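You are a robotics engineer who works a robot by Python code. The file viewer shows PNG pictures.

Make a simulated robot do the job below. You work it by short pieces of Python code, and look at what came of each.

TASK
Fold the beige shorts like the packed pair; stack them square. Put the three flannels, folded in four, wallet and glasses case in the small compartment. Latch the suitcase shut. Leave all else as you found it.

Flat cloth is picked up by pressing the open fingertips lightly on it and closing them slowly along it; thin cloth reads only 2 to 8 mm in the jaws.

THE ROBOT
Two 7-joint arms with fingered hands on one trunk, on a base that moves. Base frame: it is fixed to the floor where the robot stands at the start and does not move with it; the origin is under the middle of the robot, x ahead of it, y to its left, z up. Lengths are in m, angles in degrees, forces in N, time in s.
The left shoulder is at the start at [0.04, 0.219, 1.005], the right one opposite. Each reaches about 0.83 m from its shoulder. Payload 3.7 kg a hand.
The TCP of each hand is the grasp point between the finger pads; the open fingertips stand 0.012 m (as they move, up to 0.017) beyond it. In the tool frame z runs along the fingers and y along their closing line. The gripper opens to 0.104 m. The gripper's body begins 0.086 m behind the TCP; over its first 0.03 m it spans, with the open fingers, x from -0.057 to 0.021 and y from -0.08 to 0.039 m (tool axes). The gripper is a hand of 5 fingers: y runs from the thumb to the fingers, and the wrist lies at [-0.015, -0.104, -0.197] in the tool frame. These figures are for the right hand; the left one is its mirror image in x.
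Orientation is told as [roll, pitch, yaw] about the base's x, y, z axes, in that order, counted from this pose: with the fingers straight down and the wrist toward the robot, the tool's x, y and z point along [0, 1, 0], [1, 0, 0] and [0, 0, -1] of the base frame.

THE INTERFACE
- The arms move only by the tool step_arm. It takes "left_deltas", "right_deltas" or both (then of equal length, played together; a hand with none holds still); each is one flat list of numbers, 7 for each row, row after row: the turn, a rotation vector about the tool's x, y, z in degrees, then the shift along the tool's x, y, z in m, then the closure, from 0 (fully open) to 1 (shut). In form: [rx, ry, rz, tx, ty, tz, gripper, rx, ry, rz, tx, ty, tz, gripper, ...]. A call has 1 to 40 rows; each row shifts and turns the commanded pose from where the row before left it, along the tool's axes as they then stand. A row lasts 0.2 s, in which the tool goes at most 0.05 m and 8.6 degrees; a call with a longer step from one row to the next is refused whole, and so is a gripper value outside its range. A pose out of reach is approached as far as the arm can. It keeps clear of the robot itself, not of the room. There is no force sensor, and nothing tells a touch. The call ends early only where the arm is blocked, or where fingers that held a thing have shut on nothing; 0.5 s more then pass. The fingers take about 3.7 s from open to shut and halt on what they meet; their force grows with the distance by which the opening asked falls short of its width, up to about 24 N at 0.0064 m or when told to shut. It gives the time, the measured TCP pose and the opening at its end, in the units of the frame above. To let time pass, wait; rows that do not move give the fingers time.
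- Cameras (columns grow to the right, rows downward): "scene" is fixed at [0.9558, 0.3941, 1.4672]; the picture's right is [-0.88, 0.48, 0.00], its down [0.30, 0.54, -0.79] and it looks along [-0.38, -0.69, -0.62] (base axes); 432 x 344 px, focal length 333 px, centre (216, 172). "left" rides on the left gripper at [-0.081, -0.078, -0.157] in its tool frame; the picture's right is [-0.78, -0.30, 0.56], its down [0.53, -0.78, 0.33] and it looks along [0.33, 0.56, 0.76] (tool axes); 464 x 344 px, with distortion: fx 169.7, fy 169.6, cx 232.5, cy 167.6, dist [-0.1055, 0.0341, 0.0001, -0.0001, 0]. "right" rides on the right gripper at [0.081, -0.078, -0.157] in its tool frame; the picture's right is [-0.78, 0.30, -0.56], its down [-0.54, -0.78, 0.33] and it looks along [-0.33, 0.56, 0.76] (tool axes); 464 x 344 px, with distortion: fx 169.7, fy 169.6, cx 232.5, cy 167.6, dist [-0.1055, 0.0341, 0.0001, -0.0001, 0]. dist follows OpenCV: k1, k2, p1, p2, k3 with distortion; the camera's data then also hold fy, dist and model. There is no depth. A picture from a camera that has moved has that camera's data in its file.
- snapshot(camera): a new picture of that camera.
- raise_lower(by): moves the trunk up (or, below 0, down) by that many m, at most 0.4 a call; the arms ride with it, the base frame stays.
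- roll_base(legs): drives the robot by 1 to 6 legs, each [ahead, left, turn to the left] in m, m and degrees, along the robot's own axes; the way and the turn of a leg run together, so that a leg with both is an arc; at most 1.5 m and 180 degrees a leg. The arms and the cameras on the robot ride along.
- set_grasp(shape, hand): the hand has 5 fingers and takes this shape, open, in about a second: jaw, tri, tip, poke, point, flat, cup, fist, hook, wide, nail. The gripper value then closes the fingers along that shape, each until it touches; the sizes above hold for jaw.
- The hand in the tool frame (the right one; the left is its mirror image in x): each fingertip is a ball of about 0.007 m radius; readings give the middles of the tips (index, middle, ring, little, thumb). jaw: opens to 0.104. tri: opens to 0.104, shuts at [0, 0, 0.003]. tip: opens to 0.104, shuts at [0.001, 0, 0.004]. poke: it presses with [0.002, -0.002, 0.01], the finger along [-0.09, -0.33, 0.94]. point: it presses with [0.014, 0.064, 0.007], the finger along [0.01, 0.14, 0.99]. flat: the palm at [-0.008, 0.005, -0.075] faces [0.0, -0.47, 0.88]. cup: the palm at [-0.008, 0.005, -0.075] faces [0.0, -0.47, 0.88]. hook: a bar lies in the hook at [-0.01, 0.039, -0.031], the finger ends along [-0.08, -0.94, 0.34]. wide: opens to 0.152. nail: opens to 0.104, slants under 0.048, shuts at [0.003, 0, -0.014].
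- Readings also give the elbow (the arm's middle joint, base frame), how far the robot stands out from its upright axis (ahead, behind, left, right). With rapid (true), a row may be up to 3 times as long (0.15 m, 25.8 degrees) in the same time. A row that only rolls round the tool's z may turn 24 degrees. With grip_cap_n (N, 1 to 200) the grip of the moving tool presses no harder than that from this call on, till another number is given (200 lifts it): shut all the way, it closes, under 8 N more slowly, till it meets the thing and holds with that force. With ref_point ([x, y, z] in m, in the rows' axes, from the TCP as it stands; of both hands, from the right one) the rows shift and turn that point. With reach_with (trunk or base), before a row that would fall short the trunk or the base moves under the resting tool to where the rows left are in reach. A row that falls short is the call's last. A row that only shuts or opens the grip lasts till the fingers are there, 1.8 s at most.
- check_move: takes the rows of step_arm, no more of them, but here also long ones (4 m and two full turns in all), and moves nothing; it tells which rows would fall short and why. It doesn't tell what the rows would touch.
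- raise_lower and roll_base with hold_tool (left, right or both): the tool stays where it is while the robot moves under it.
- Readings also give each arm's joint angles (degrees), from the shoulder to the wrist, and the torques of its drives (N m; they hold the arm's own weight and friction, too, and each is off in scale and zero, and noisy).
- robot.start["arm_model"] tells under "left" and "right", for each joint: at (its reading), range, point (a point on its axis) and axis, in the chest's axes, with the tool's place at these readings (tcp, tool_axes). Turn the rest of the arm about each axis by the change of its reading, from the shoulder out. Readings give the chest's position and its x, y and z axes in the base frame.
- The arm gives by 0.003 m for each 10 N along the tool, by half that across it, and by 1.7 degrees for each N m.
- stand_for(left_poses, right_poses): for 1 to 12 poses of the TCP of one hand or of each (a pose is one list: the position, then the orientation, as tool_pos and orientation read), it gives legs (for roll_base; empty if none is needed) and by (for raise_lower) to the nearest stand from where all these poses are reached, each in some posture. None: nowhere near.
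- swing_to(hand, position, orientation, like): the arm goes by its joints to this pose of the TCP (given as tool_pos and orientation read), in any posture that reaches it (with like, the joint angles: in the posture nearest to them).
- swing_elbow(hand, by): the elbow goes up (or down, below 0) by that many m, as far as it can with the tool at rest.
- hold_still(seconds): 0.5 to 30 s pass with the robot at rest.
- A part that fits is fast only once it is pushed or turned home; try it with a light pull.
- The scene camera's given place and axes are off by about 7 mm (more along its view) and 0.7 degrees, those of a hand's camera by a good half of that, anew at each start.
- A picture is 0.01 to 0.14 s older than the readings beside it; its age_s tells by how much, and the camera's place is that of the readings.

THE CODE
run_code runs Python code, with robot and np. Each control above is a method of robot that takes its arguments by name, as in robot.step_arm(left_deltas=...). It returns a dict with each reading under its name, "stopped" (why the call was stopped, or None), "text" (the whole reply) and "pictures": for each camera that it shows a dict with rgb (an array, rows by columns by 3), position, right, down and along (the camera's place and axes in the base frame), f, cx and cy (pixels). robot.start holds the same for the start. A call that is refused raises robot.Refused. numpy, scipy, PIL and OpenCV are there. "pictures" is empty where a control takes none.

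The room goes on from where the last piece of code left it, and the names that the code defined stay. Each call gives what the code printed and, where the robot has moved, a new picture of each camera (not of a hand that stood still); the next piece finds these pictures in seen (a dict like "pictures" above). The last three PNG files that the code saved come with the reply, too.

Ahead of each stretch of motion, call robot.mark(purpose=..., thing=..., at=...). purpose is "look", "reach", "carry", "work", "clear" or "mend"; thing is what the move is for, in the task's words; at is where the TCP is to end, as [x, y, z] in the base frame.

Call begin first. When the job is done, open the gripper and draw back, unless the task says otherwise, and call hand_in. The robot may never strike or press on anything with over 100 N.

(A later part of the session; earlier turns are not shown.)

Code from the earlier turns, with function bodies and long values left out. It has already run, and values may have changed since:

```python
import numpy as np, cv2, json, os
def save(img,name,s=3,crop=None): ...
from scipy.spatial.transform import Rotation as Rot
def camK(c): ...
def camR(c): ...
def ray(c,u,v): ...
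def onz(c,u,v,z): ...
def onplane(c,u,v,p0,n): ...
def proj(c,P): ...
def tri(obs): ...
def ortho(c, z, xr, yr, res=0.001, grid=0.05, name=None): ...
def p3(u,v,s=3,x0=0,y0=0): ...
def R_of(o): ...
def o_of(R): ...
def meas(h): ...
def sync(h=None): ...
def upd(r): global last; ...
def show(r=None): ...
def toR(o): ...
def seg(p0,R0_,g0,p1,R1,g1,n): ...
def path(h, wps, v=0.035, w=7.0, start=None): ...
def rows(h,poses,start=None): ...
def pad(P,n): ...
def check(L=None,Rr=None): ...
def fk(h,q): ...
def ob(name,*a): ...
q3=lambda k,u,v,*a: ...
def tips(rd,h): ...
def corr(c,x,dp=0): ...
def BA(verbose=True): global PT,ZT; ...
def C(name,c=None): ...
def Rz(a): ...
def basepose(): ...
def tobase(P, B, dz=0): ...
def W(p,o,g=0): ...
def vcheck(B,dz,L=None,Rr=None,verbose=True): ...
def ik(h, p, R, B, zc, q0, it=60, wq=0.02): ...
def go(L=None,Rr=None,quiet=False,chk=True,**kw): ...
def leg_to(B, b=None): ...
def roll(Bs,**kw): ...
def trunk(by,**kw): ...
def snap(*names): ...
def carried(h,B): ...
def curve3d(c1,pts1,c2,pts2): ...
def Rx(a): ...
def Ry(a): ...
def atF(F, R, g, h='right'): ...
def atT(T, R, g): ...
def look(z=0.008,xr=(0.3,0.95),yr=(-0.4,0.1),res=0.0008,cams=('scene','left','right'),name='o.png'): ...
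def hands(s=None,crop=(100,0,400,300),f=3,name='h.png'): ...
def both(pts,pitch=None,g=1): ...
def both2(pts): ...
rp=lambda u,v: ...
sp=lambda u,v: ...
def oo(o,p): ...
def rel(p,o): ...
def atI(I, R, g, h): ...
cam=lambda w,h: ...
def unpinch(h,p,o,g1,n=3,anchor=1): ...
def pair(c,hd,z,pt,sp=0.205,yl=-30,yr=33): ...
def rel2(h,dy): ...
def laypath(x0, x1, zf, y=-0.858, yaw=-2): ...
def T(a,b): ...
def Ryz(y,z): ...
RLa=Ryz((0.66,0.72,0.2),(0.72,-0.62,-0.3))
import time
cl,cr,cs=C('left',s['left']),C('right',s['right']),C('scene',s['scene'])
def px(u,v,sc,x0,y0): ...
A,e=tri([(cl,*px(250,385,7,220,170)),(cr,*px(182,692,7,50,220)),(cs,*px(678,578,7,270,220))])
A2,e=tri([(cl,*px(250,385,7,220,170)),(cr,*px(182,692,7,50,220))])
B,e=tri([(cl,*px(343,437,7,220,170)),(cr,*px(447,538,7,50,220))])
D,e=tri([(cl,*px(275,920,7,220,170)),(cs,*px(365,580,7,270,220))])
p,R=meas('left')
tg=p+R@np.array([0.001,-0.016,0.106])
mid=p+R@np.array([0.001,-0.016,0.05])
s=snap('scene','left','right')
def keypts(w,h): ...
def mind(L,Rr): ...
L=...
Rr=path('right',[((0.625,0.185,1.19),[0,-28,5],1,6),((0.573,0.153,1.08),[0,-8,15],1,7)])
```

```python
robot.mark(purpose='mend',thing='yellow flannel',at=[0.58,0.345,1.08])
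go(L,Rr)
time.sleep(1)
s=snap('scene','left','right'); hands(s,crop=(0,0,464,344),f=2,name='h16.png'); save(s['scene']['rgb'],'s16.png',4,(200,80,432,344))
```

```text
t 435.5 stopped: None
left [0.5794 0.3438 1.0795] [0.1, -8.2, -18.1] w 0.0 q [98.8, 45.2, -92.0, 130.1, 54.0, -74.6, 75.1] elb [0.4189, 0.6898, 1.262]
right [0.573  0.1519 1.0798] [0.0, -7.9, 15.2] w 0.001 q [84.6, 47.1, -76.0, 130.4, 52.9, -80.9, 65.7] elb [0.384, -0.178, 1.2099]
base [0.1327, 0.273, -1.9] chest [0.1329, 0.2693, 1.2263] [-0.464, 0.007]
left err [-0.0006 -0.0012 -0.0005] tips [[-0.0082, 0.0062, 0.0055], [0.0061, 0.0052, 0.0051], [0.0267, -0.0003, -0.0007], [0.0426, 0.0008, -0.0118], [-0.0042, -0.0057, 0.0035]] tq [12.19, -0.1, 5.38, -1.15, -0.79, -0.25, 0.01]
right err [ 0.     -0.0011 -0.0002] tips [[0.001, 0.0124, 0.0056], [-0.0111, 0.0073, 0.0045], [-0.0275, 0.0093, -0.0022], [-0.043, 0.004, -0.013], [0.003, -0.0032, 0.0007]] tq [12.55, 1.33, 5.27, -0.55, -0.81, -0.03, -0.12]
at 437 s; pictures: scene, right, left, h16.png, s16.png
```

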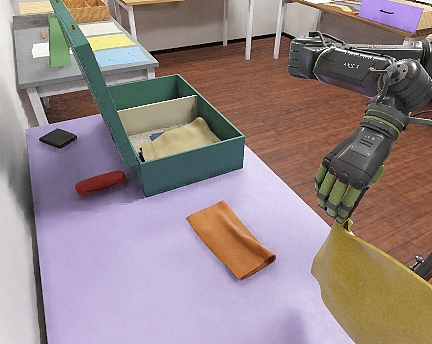

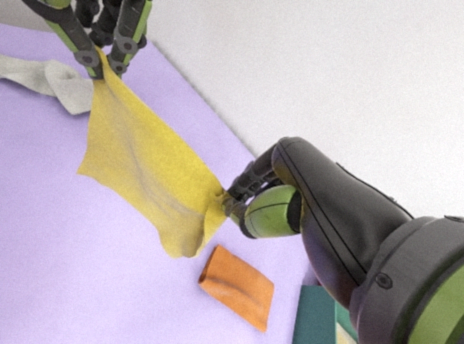

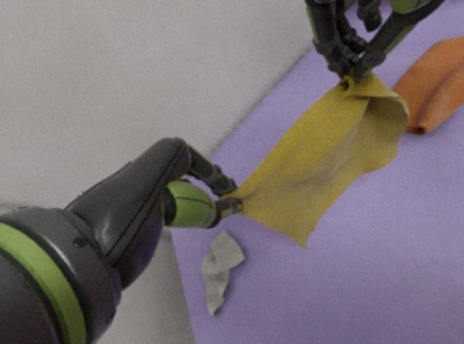

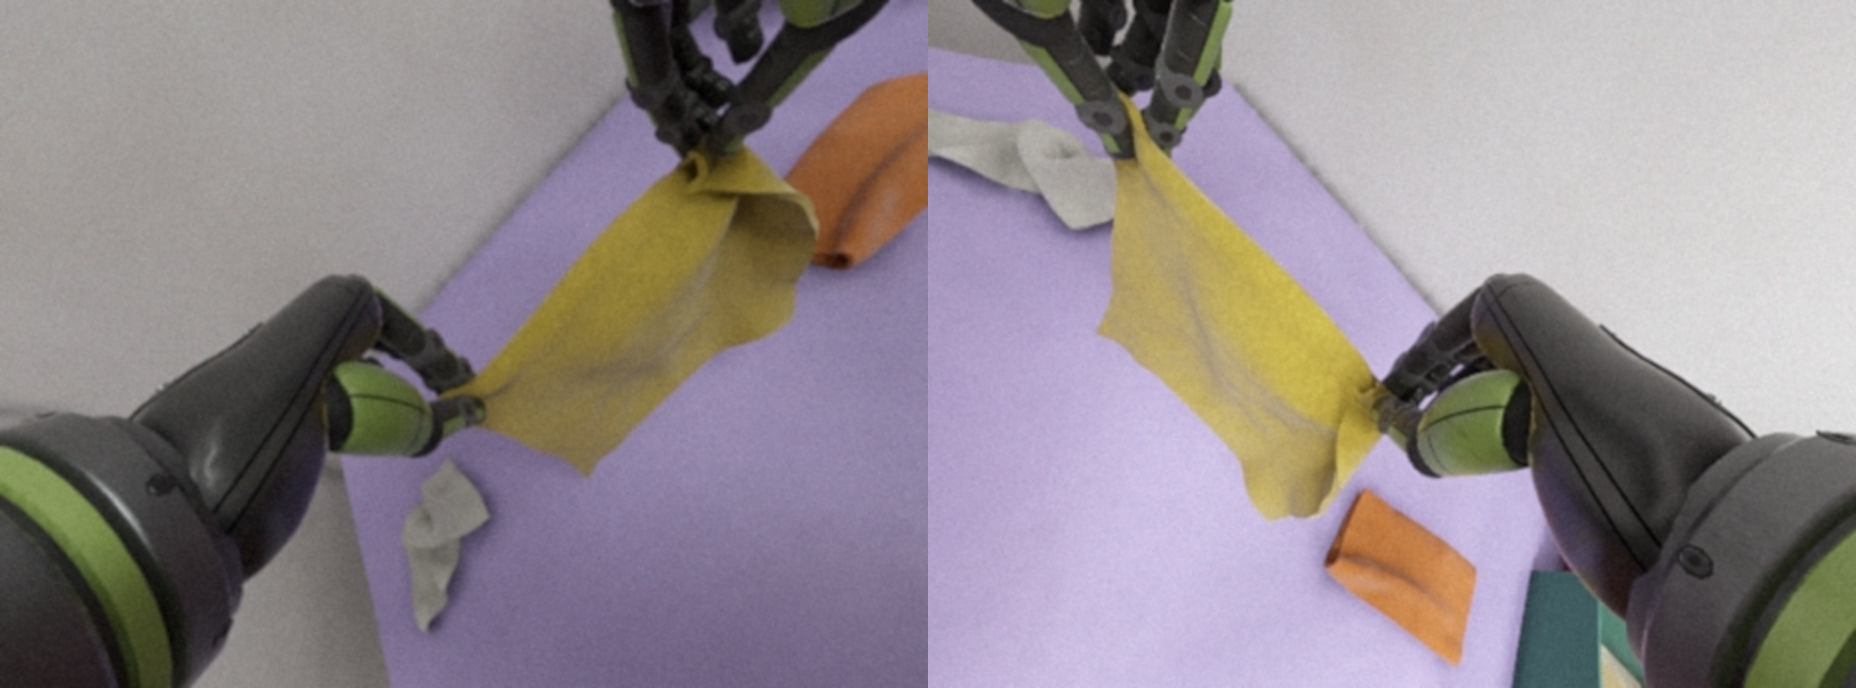

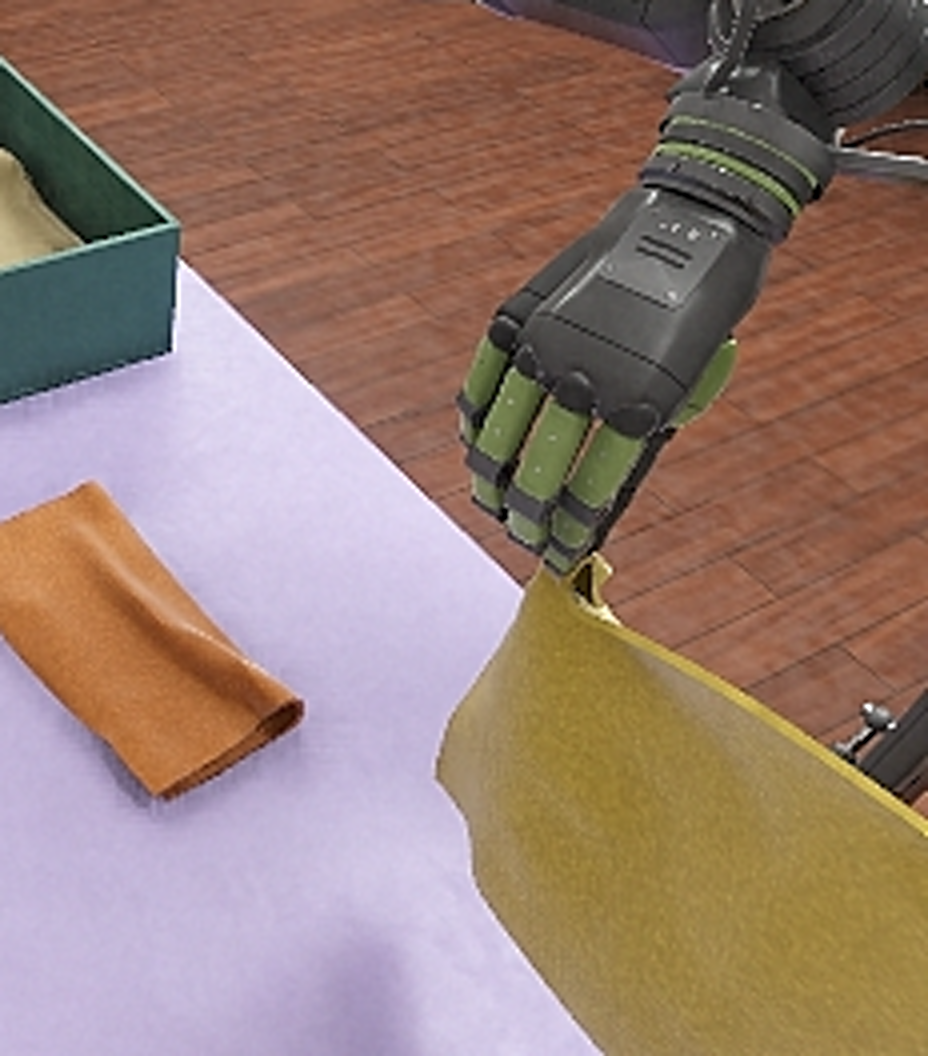

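```python
RRa=R_of([72,-5,-20])
L=path('left',[(None,None,1,1),((0.64,0.32,1.22),[0,-30,-8],1,10)])
Rr=path('right',[(None,None,0.45,1),((0.575,0.09,1.10),[20,-8,5],0.45,4),((0.59,0.10,1.04),RRa,0.45,8)])
print(mind(L,Rr)); check(L,Rr)
robot.mark(purpose='mend',thing='yellow flannel',at=[0.59,0.10,1.04])
go(None,Rr[:1],quiet=True)
go(L[1:],Rr[1:])
time.sleep(2.5)
s=snap('scene','left','right'); hands(s,crop=(0,0,464,344),f=2,name='h17.png'); save(s['scene']['rgb'],'s17.png',4,(200,80,432,344))
```

```text
[(0.093, 0.192), (0.114, 0.206), (0.136, 0.22), (0.158, 0.234), (0.181, 0.249), (0.191, 0.25), (0.203, 0.253), (0.216, 0.258), (0.23, 0.264), (0.245, 0.272), (0.261, 0.282), (0.278, 0.285), (0.294, 0.289)]
every row is in reach
left fingertips at the last pose, as now bent (base frame): [[0.646, 0.311, 1.219], [0.647, 0.326, 1.218], [0.642, 0.347, 1.22], [0.64, 0.364, 1.231], [0.636, 0.317, 1.214]]
right fingertips at the last pose, as now bent (base frame): [[0.603, 0.101, 1.041], [0.599, 0.098, 1.029], [0.597, 0.087, 1.015], [0.588, 0.074, 1.004], [0.588, 0.103, 1.042]]
t 445.4 stopped: None
left [0.64   0.3204 1.2204] [-0.1, -30.2, -8.0] w 0.0 q [108.0, 37.2, -85.8, 124.3, 43.7, -84.4, 83.2] elb [0.434, 0.6551, 1.3109]
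right [0.5901 0.1014 1.0403] [71.9, -5.1, -19.7] w 0.0571 q [19.2, 68.4, -42.2, 126.2, -4.5, -17.0, 142.3] elb [0.209, -0.2418, 1.1098]
base [0.1327, 0.273, -2.0] chest [0.1323, 0.2688, 1.2267] [-0.464, 0.007]
left err [0.     0.0004 0.0004] tips [[-0.0078, 0.0051, 0.0054], [0.0061, 0.0052, 0.0051], [0.0267, -0.0003, -0.0007], [0.0426, 0.0008, -0.0118], [-0.0042, -0.0057, 0.0035]] tq [12.02, -0.5, 5.48, -1.64, -1.33, 0.1, 0.11]
right err [0.0001 0.0014 0.0003] tips [[0.0061, 0.0356, 0.004], [-0.0106, 0.037, 0.0041], [-0.0277, 0.0361, -0.0002], [-0.0431, 0.0384, -0.0114], [0.0, -0.0371, 0.0033]] tq [8.33, 7.53, 5.32, 3.72, -0.44, 0.45, -0.05]
at 448 s; pictures: scene, right, left, h17.png, s17.png
```

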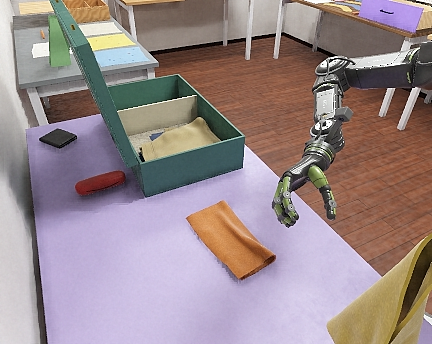

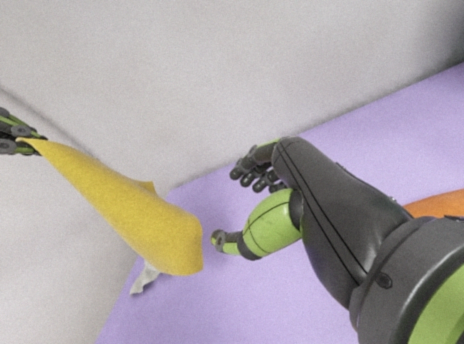

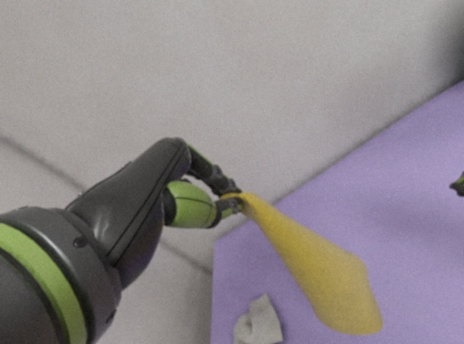

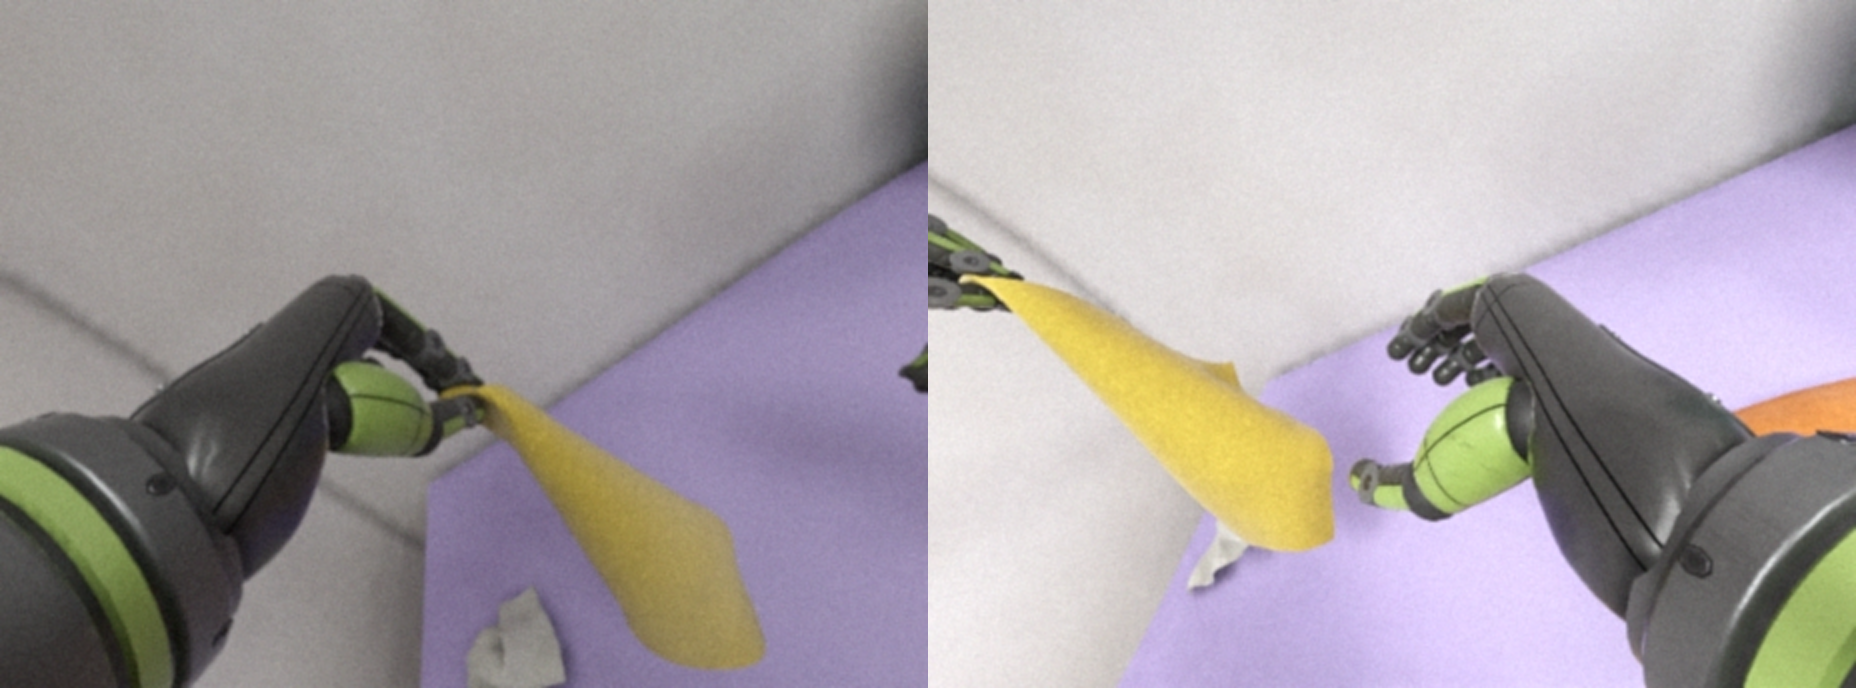

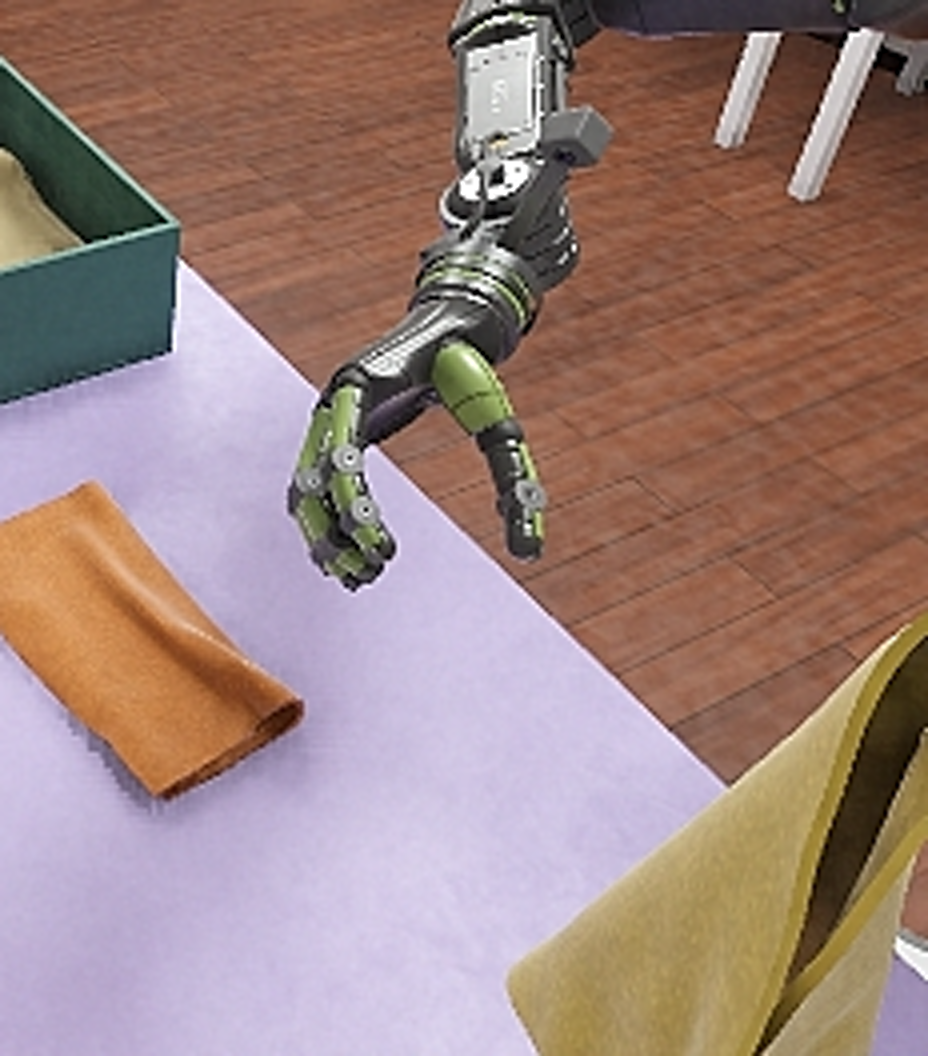

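```python
s=snap('scene','left','right')
save(s['left']['rgb'],'l18.png',8,(200,160,330,270)); save(s['right']['rgb'],'r18.png',5,(0,100,230,300)); save(s['scene']['rgb'],'s18.png',7,(310,210,432,344))
```

```text
at 448 s; pictures: l18.png, r18.png, s18.png
```

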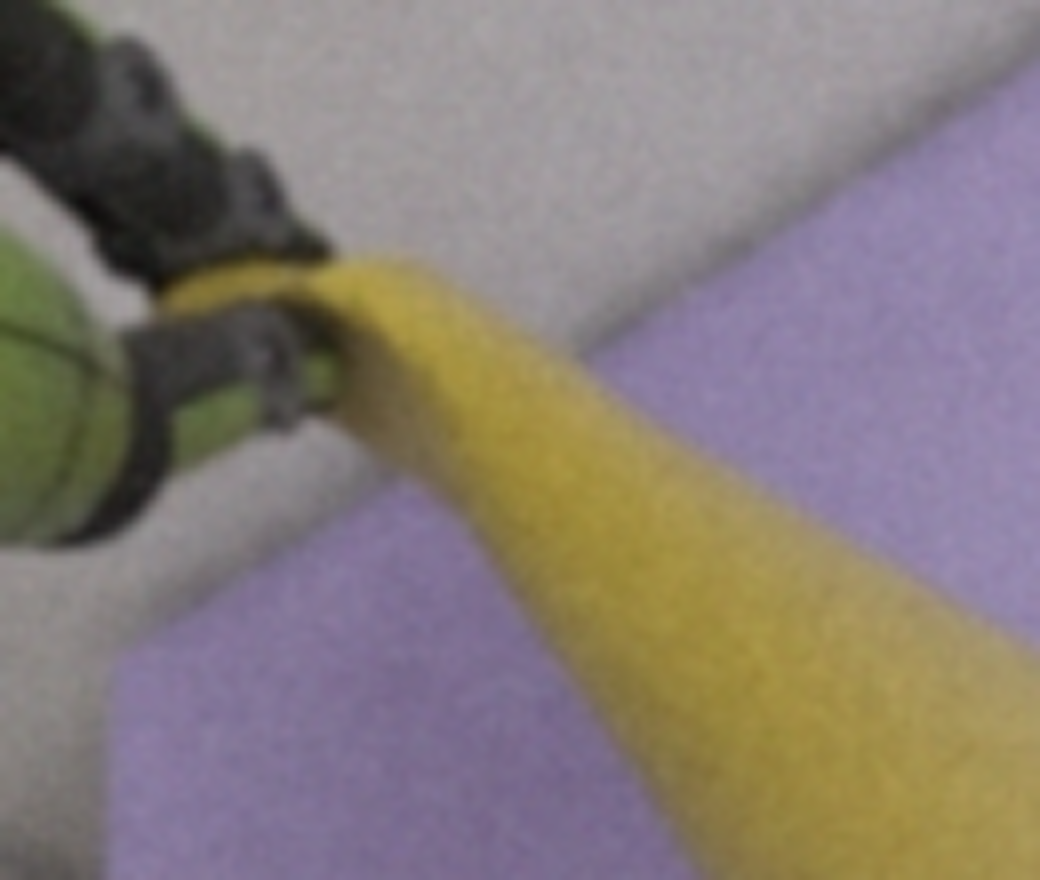

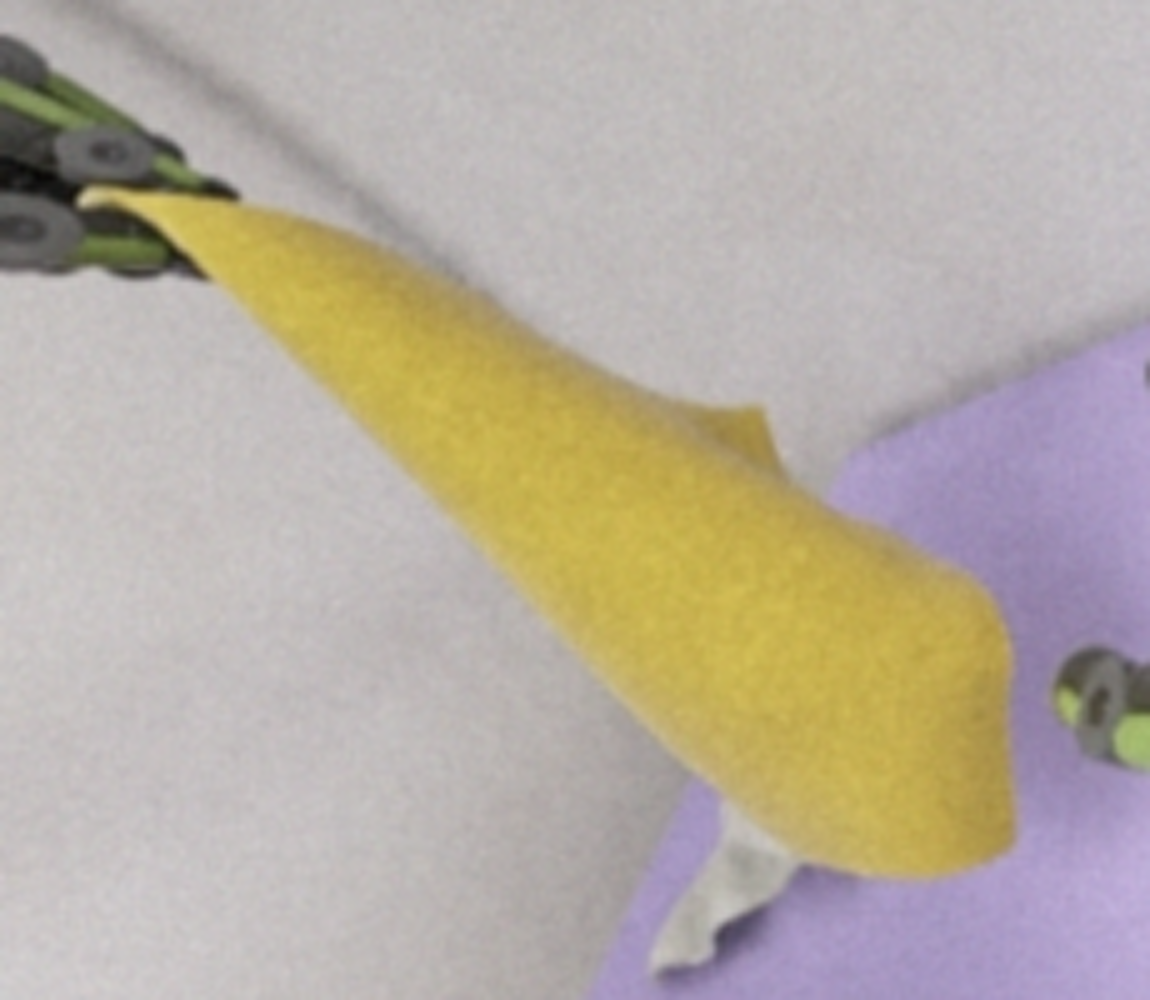

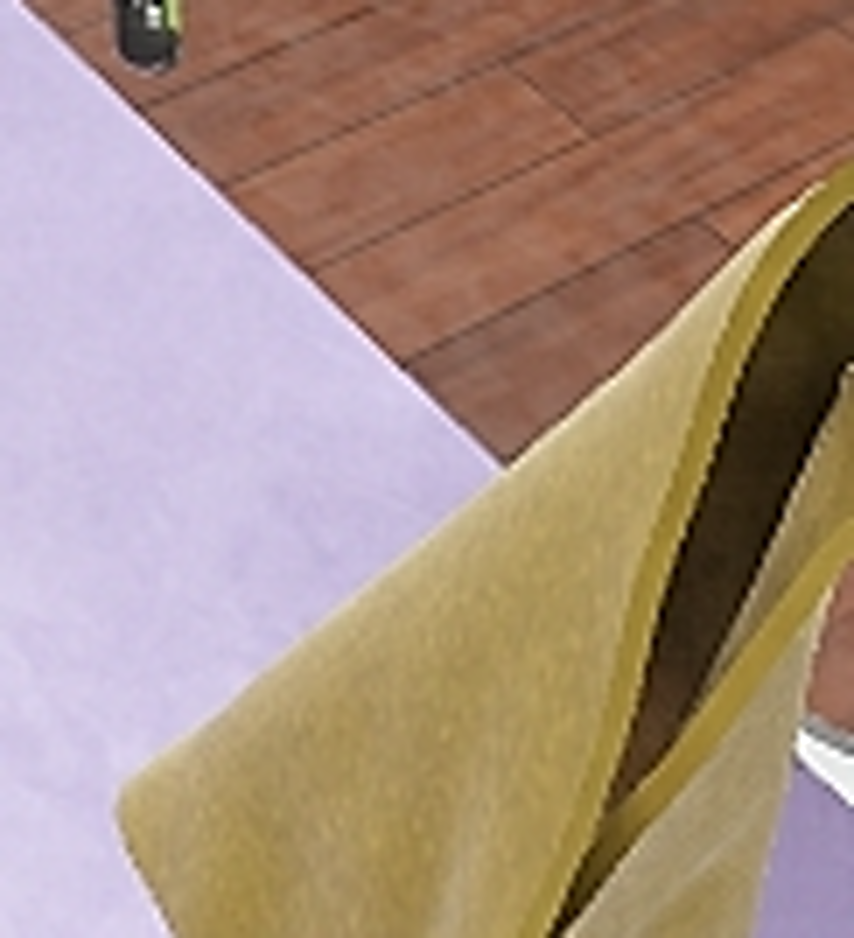

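```python
for pos,o in [((0.58,0.30,1.17),[0,-30,-125]),((0.55,0.30,1.17),[-15,-40,-130]),((0.55,0.32,1.15),[0,-45,-140]),((0.66,0.36,1.2),[40,-35,0]),((0.68,0.40,1.2),[30,-50,25])]:
    L=path('left',[(pos,o,1)])
    t=robot.check_move(left_deltas=rows('left',L))['text']; print(pos,o,len(L),t.split('left fingertips')[0][:400])
for j in robot.start['arm_model']['left']['joints'] if 'joints' in robot.start['arm_model']['left'] else []: print(j['range'])
```

```text
(0.58, 0.3, 1.17) [0, -30, -125] 17 every row is in reach

(0.55, 0.3, 1.17) [-15, -40, -130] 19 every row is in reach

(0.55, 0.32, 1.15) [0, -45, -140] 19 every row is in reach

(0.66, 0.36, 1.2) [40, -35, 0] 7 every row is in reach

(0.68, 0.4, 1.2) [30, -50, 25] 9 every row is in reach
at 448 s; pictures: scene
```

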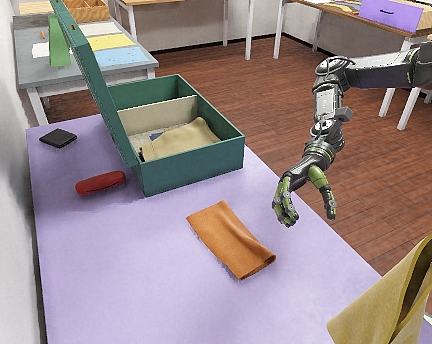

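```python
L=path('left',[((0.62,0.29,1.21),[0,-30,-128],1,18)])
robot.mark(purpose='mend',thing='yellow flannel',at=[0.62,0.29,1.21])
go(L)
time.sleep(2.5)
s=snap('scene','left','right'); hands(s,crop=(0,0,464,344),f=2,name='h19.png'); save(s['scene']['rgb'],'s19.png',5,(250,150,432,344))
```

```text
t 451.9 stopped: None
left [0.6199 0.2907 1.21  ] [0.2, -30.0, -127.9] w 0.0 q [90.9, 16.2, -64.2, 45.3, 142.1, -105.7, -76.1] elb [0.4888, 0.548, 1.242]
right [0.5899 0.1009 1.04  ] [71.9, -5.2, -19.7] w 0.0571 q [18.6, 68.3, -41.8, 126.3, -5.0, -17.0, 142.4] elb [0.208, -0.2421, 1.111]
base [0.1327, 0.273, -1.9] chest [0.1332, 0.2685, 1.2281] [-0.464, 0.007]
left err [-0.0001  0.0007  0.    ] tips [[-0.0078, 0.0051, 0.0054], [0.0125, -0.001, 0.0027], [0.0267, -0.0003, -0.0007], [0.0426, 0.0008, -0.0118], [-0.0037, -0.0064, 0.0032]] tq [17.92, 0.52, 4.11, 1.71, 1.03, 0.43, 0.07]
at 455 s; pictures: scene, left, h19.png, s19.png
```

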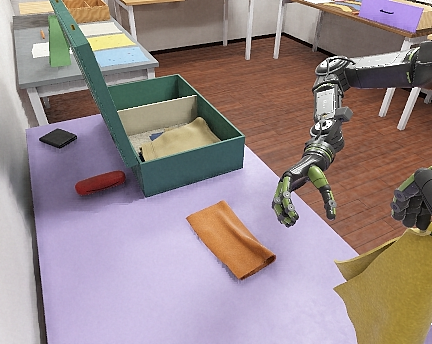

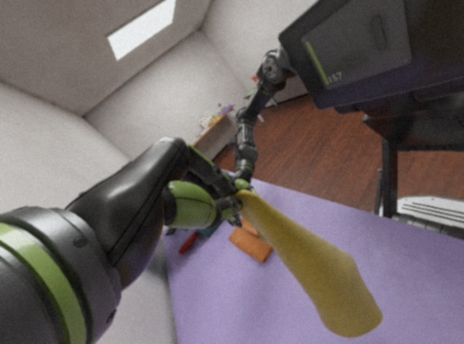

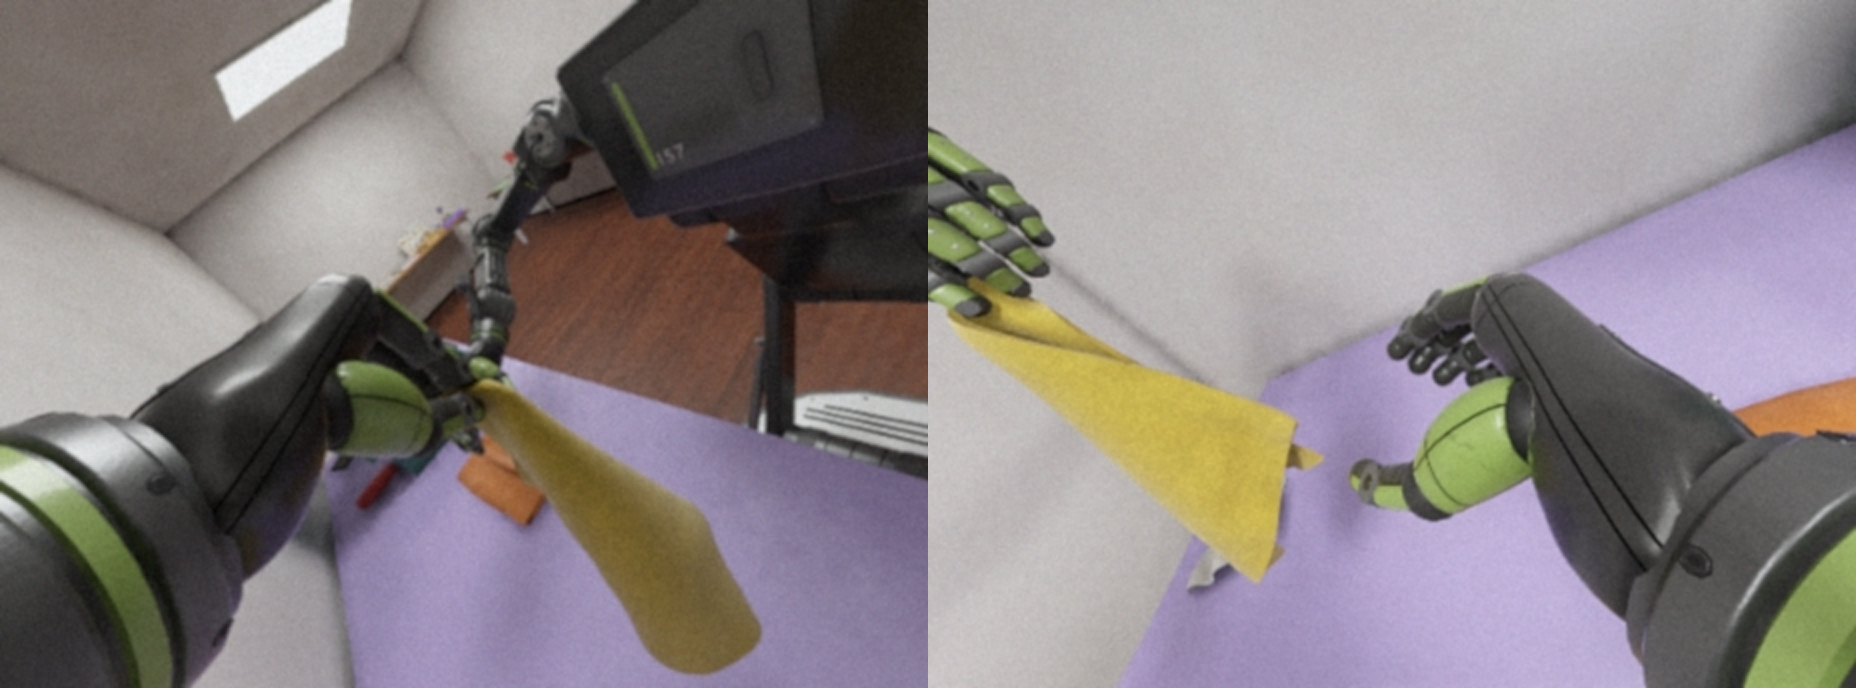

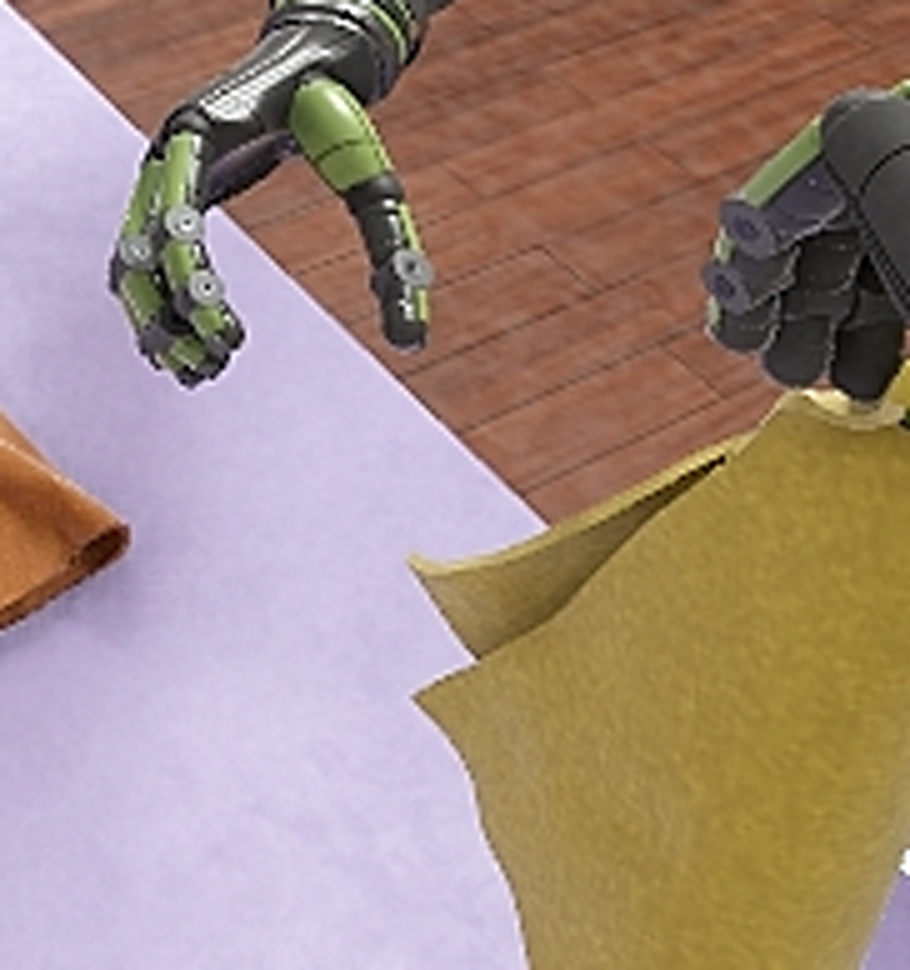

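```python
s=snap('scene','left','right')
save(s['right']['rgb'],'r20.png',7,(80,160,220,300)); save(s['scene']['rgb'],'s20.png',8,(310,220,432,344))
cl,cr,cs=C('left',s['left']),C('right',s['right']),C('scene',s['scene'])
for a in [((1297-928)/2,422/2),((1323-928)/2,460/2)]:
    for b in [px(412,557,5,250,150),px(413,695,5,250,150)]:
        print(a,b,tri([(cr,*a),(cs,*b)]))
```

```text
(184.5, 211.0) (332.0, 261.0) (array([0.6178, 0.1909, 1.0287]), [0.0021, 0.0021])
(184.5, 211.0) (332.2, 288.6) (array([0.6408, 0.2202, 1.0083]), [0.0014, 0.0014])
(197.5, 230.0) (332.0, 261.0) (array([0.5985, 0.1801, 1.004 ]), [0.0029, 0.0029])
(197.5, 230.0) (332.2, 288.6) (array([0.6197, 0.2094, 0.9779]), [0.0022, 0.0022])
at 458 s; pictures: r20.png, s20.png
```

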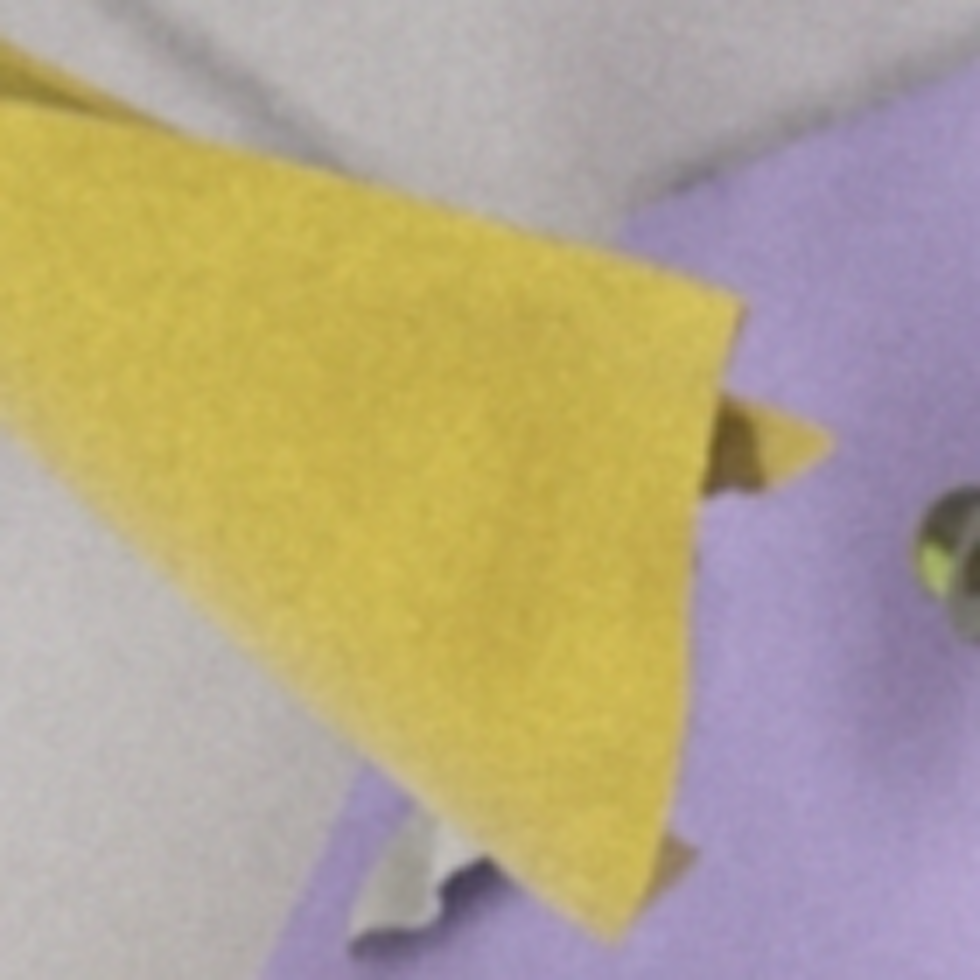

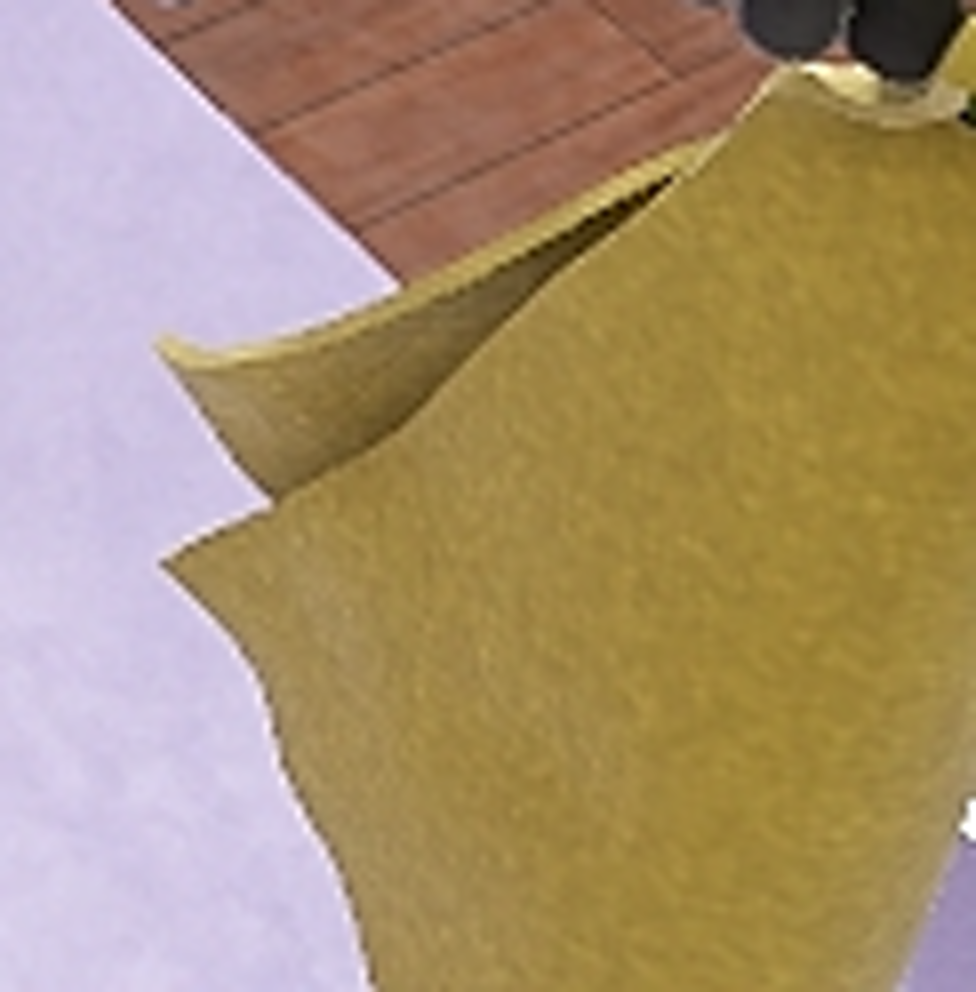

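```python
E=np.array([0.6197,0.2094,0.9779])
RRa=R_of([82,-5,-20])
pre=E+0.014*RRa[:,0]-0.035*RRa[:,2]
robot.mark(purpose='mend',thing='yellow flannel',at=list(pre))
Rr=path('right',[(pre+np.array([-0.008,-0.03,0.008]),RRa,0.55,3),(pre,RRa,0.6,2)])
go(None,Rr)
s=snap('scene','left','right')
save(s['right']['rgb'],'r21.png',7,(130,130,280,280)); save(s['scene']['rgb'],'s21.png',8,(290,210,412,334))
```

```text
t 459.9 stopped: None
left [0.6201 0.291  1.2099] [0.1, -30.0, -127.8] w 0.0 q [90.9, 16.2, -64.2, 45.4, 142.1, -105.5, -76.0] elb [0.4888, 0.548, 1.242]
right [0.607  0.1794 0.9962] [81.8, -4.9, -20.0] w 0.0419 q [11.1, 43.6, -38.9, 116.1, -16.7, -13.4, 138.1] elb [0.2171, -0.1622, 0.998]
base [0.1327, 0.273, -1.9] chest [0.1335, 0.269, 1.2281] [-0.464, 0.007]
right err [ 0.      0.0002 -0.0004] tips [[0.0057, 0.0278, 0.0035], [-0.0106, 0.0287, 0.0036], [-0.0285, 0.0283, -0.0004], [-0.0421, 0.0301, -0.0128], [-0.0005, -0.0279, 0.0028]] tq [7.92, 5.03, 4.28, 5.73, -0.35, 0.81, -0.04]
at 460 s; pictures: scene, right, r21.png, s21.png
```

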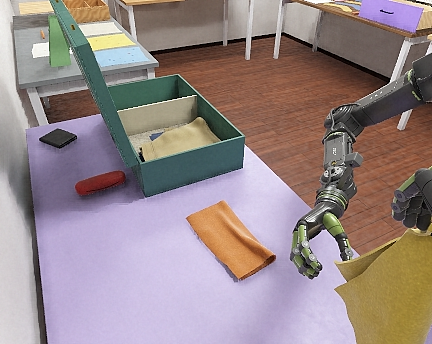

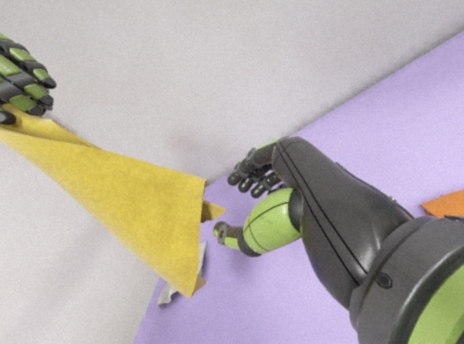

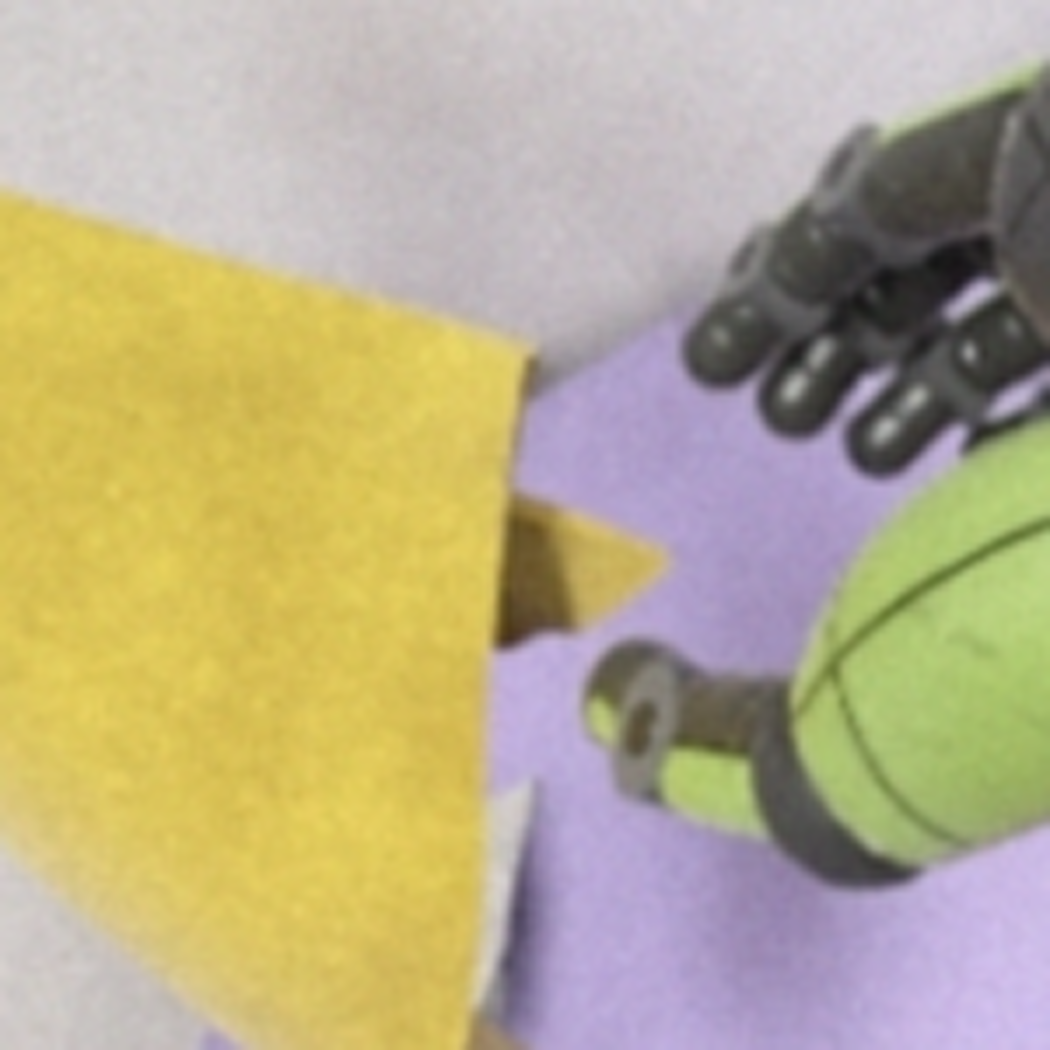

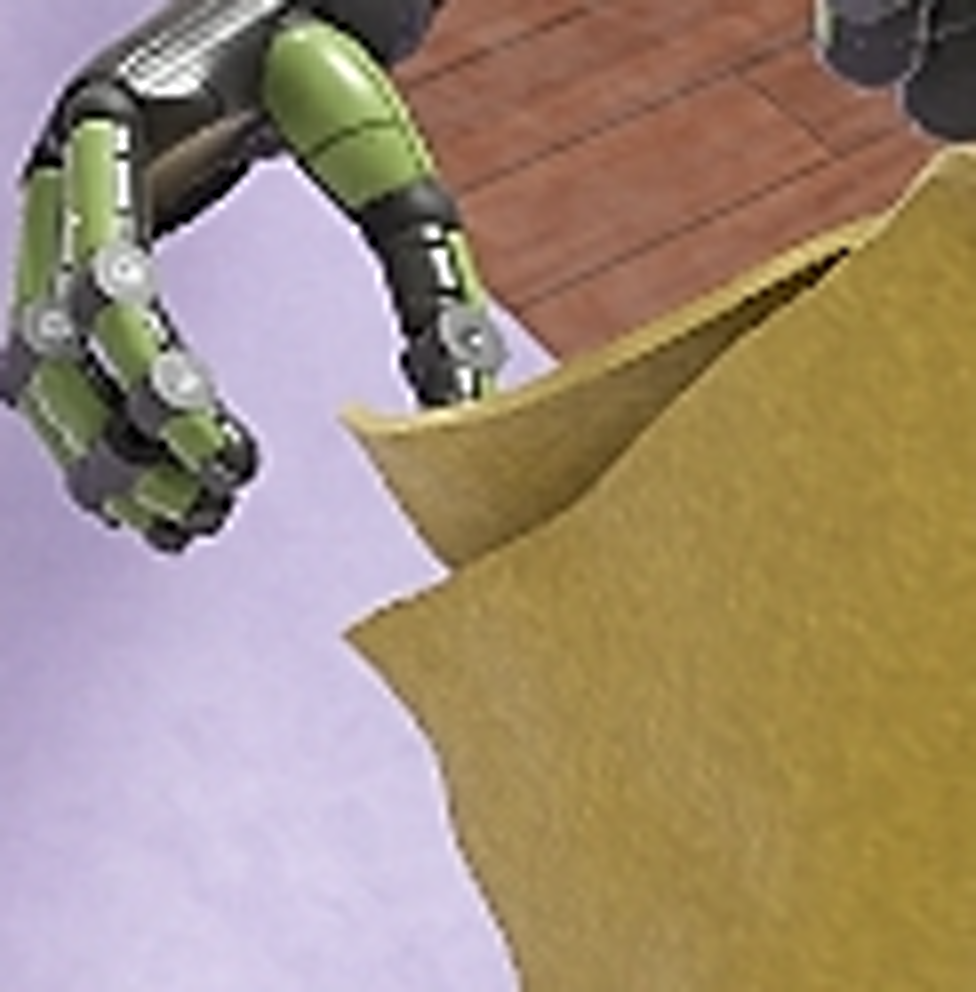

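```python
cr0,cs0=cr,cs
cr,cs=C('right',s['right']),C('scene',s['scene'])
E,e=tri([(cr,*px(670,562,7,130,130)),(cs,*px(343,635,8,290,210)),(cr0,*px(835,443,7,80,160))]); print('E',E,e)
C2,e=tri([(cr,*px(533,350,7,130,130)),(cs,*px(345,410,8,290,210)),(cr0,*px(745,300,7,80,160))]); print('C2',C2,e)
p,R=meas('right')
def match(c1,uv,c2,poly):
    best=None
    P=np.array(poly,float)
    for i in range(len(P)-1):
        for t in np.linspace(0,1,40):
            q=P[i]*(1-t)+P[i+1]*t; X,e=tri([(c1,*uv),(c2,*q)])
            if best is None or e[0]<best[1]: best=(X,e[0])
    return best
low=[px(u,v,7,130,130) for u,v in [(533,350),(505,520),(492,680),(480,950),(455,1100)]]
print('C2 low',match(cs,px(450,570,8,290,210),cr,low))
low0=[px(u,v,7,80,160) for u,v in [(745,300),(715,410),(697,540),(688,700),(660,840),(615,942)]]
for uv in [(505,520),(492,680),(480,950)]:
    X,e=match(cr,px(*uv,7,130,130),cr0,low0); print(X,e,R.T@(X-p))
el=[px(u,v,8,290,210) for u,v in [(343,635),(400,690),(437,750),(450,830),(490,910),(520,990)]]
X,e=match(cr,px(575,630,7,130,130),cs,el); print('E low',X,e,R.T@(X-p))
eu=[px(u,v,8,290,210) for u,v in [(343,635),(450,575),(560,515),(700,380)]]
X,e=match(cr,px(520,492,7,130,130),cs,eu); print('E up',X,e,R.T@(X-p))
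print(R.T@(E-p),R.T@(C2-p))
```

```text
E [0.625  0.209  0.9805] [0.0035, 0.0017, 0.0044]
C2 [0.6234 0.1907 1.032 ] [0.0038, 0.0023, 0.0048]
C2 low (array([0.6119, 0.219 , 1.0073]), 0.0)
[0.6209 0.2252 1.0045] 0.0 [ 0.0153 -0.0019  0.0461]
[0.5905 0.2238 0.9981] 0.0001 [ 0.0096 -0.0304  0.035 ]
[0.5569 0.2346 0.9793] 0.0001 [-0.0061 -0.0672  0.036 ]
E low [0.6256 0.2433 0.9708] 0.0 [-0.0152 -0.0065  0.0693]
E up [0.6229 0.2195 1.0068] 0.0001 [0.0165 0.0021 0.0412]
[-0.0112  0.0055  0.0359] [0.0367 0.0145 0.0111]
at 460 s; pictures: none, as the robot has not moved
```

```python
RRb=R_of([104,-5,-20])
m1=p+R@np.array([-0.009,0.0,0.030]); tg=p+R@np.array([0.004,-0.002,0.061])
Rr=path('right',[(m1,RRb,0.66,4),(tg,RRb,0.7,3),(tg,RRb,0.86,1),(tg,RRb,1.0,1),(tg,RRb,1.0,1)])
robot.mark(purpose='mend',thing='yellow flannel',at=list(tg))
go(None,Rr)
s=snap('scene','left','right')
save(s['right']['rgb'],'r22.png',7,(130,130,280,280)); save(s['scene']['rgb'],'s22.png',8,(290,210,412,334))
```

```text
t 463.6 stopped: None
left [0.6202 0.2914 1.2102] [0.1, -30.0, -127.8] w 0.0 q [92.1, 16.4, -66.9, 45.0, 144.3, -105.1, -76.8] elb [0.4888, 0.549, 1.2461]
right [0.6266 0.2387 0.9913] [103.8, -5.0, -19.9] w 0.0086 q [3.7, 14.2, -25.3, 97.3, -26.5, 13.1, 136.7] elb [0.198, -0.021, 0.9188]
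base [0.1327, 0.273, -1.9] chest [0.1333, 0.2697, 1.2265] [-0.464, 0.007]
right err [ 0.0002  0.0015 -0.    ] tips [[0.0065, 0.0108, 0.0029], [-0.0114, 0.0101, 0.0018], [-0.0289, 0.008, 0.0003], [-0.0432, 0.0099, -0.012], [0.0009, -0.0033, -0.0002]] tq [7.79, -0.31, 1.56, 6.58, 0.0, 0.89, -0.06]
at 464 s; pictures: scene, right, r22.png, s22.png
```

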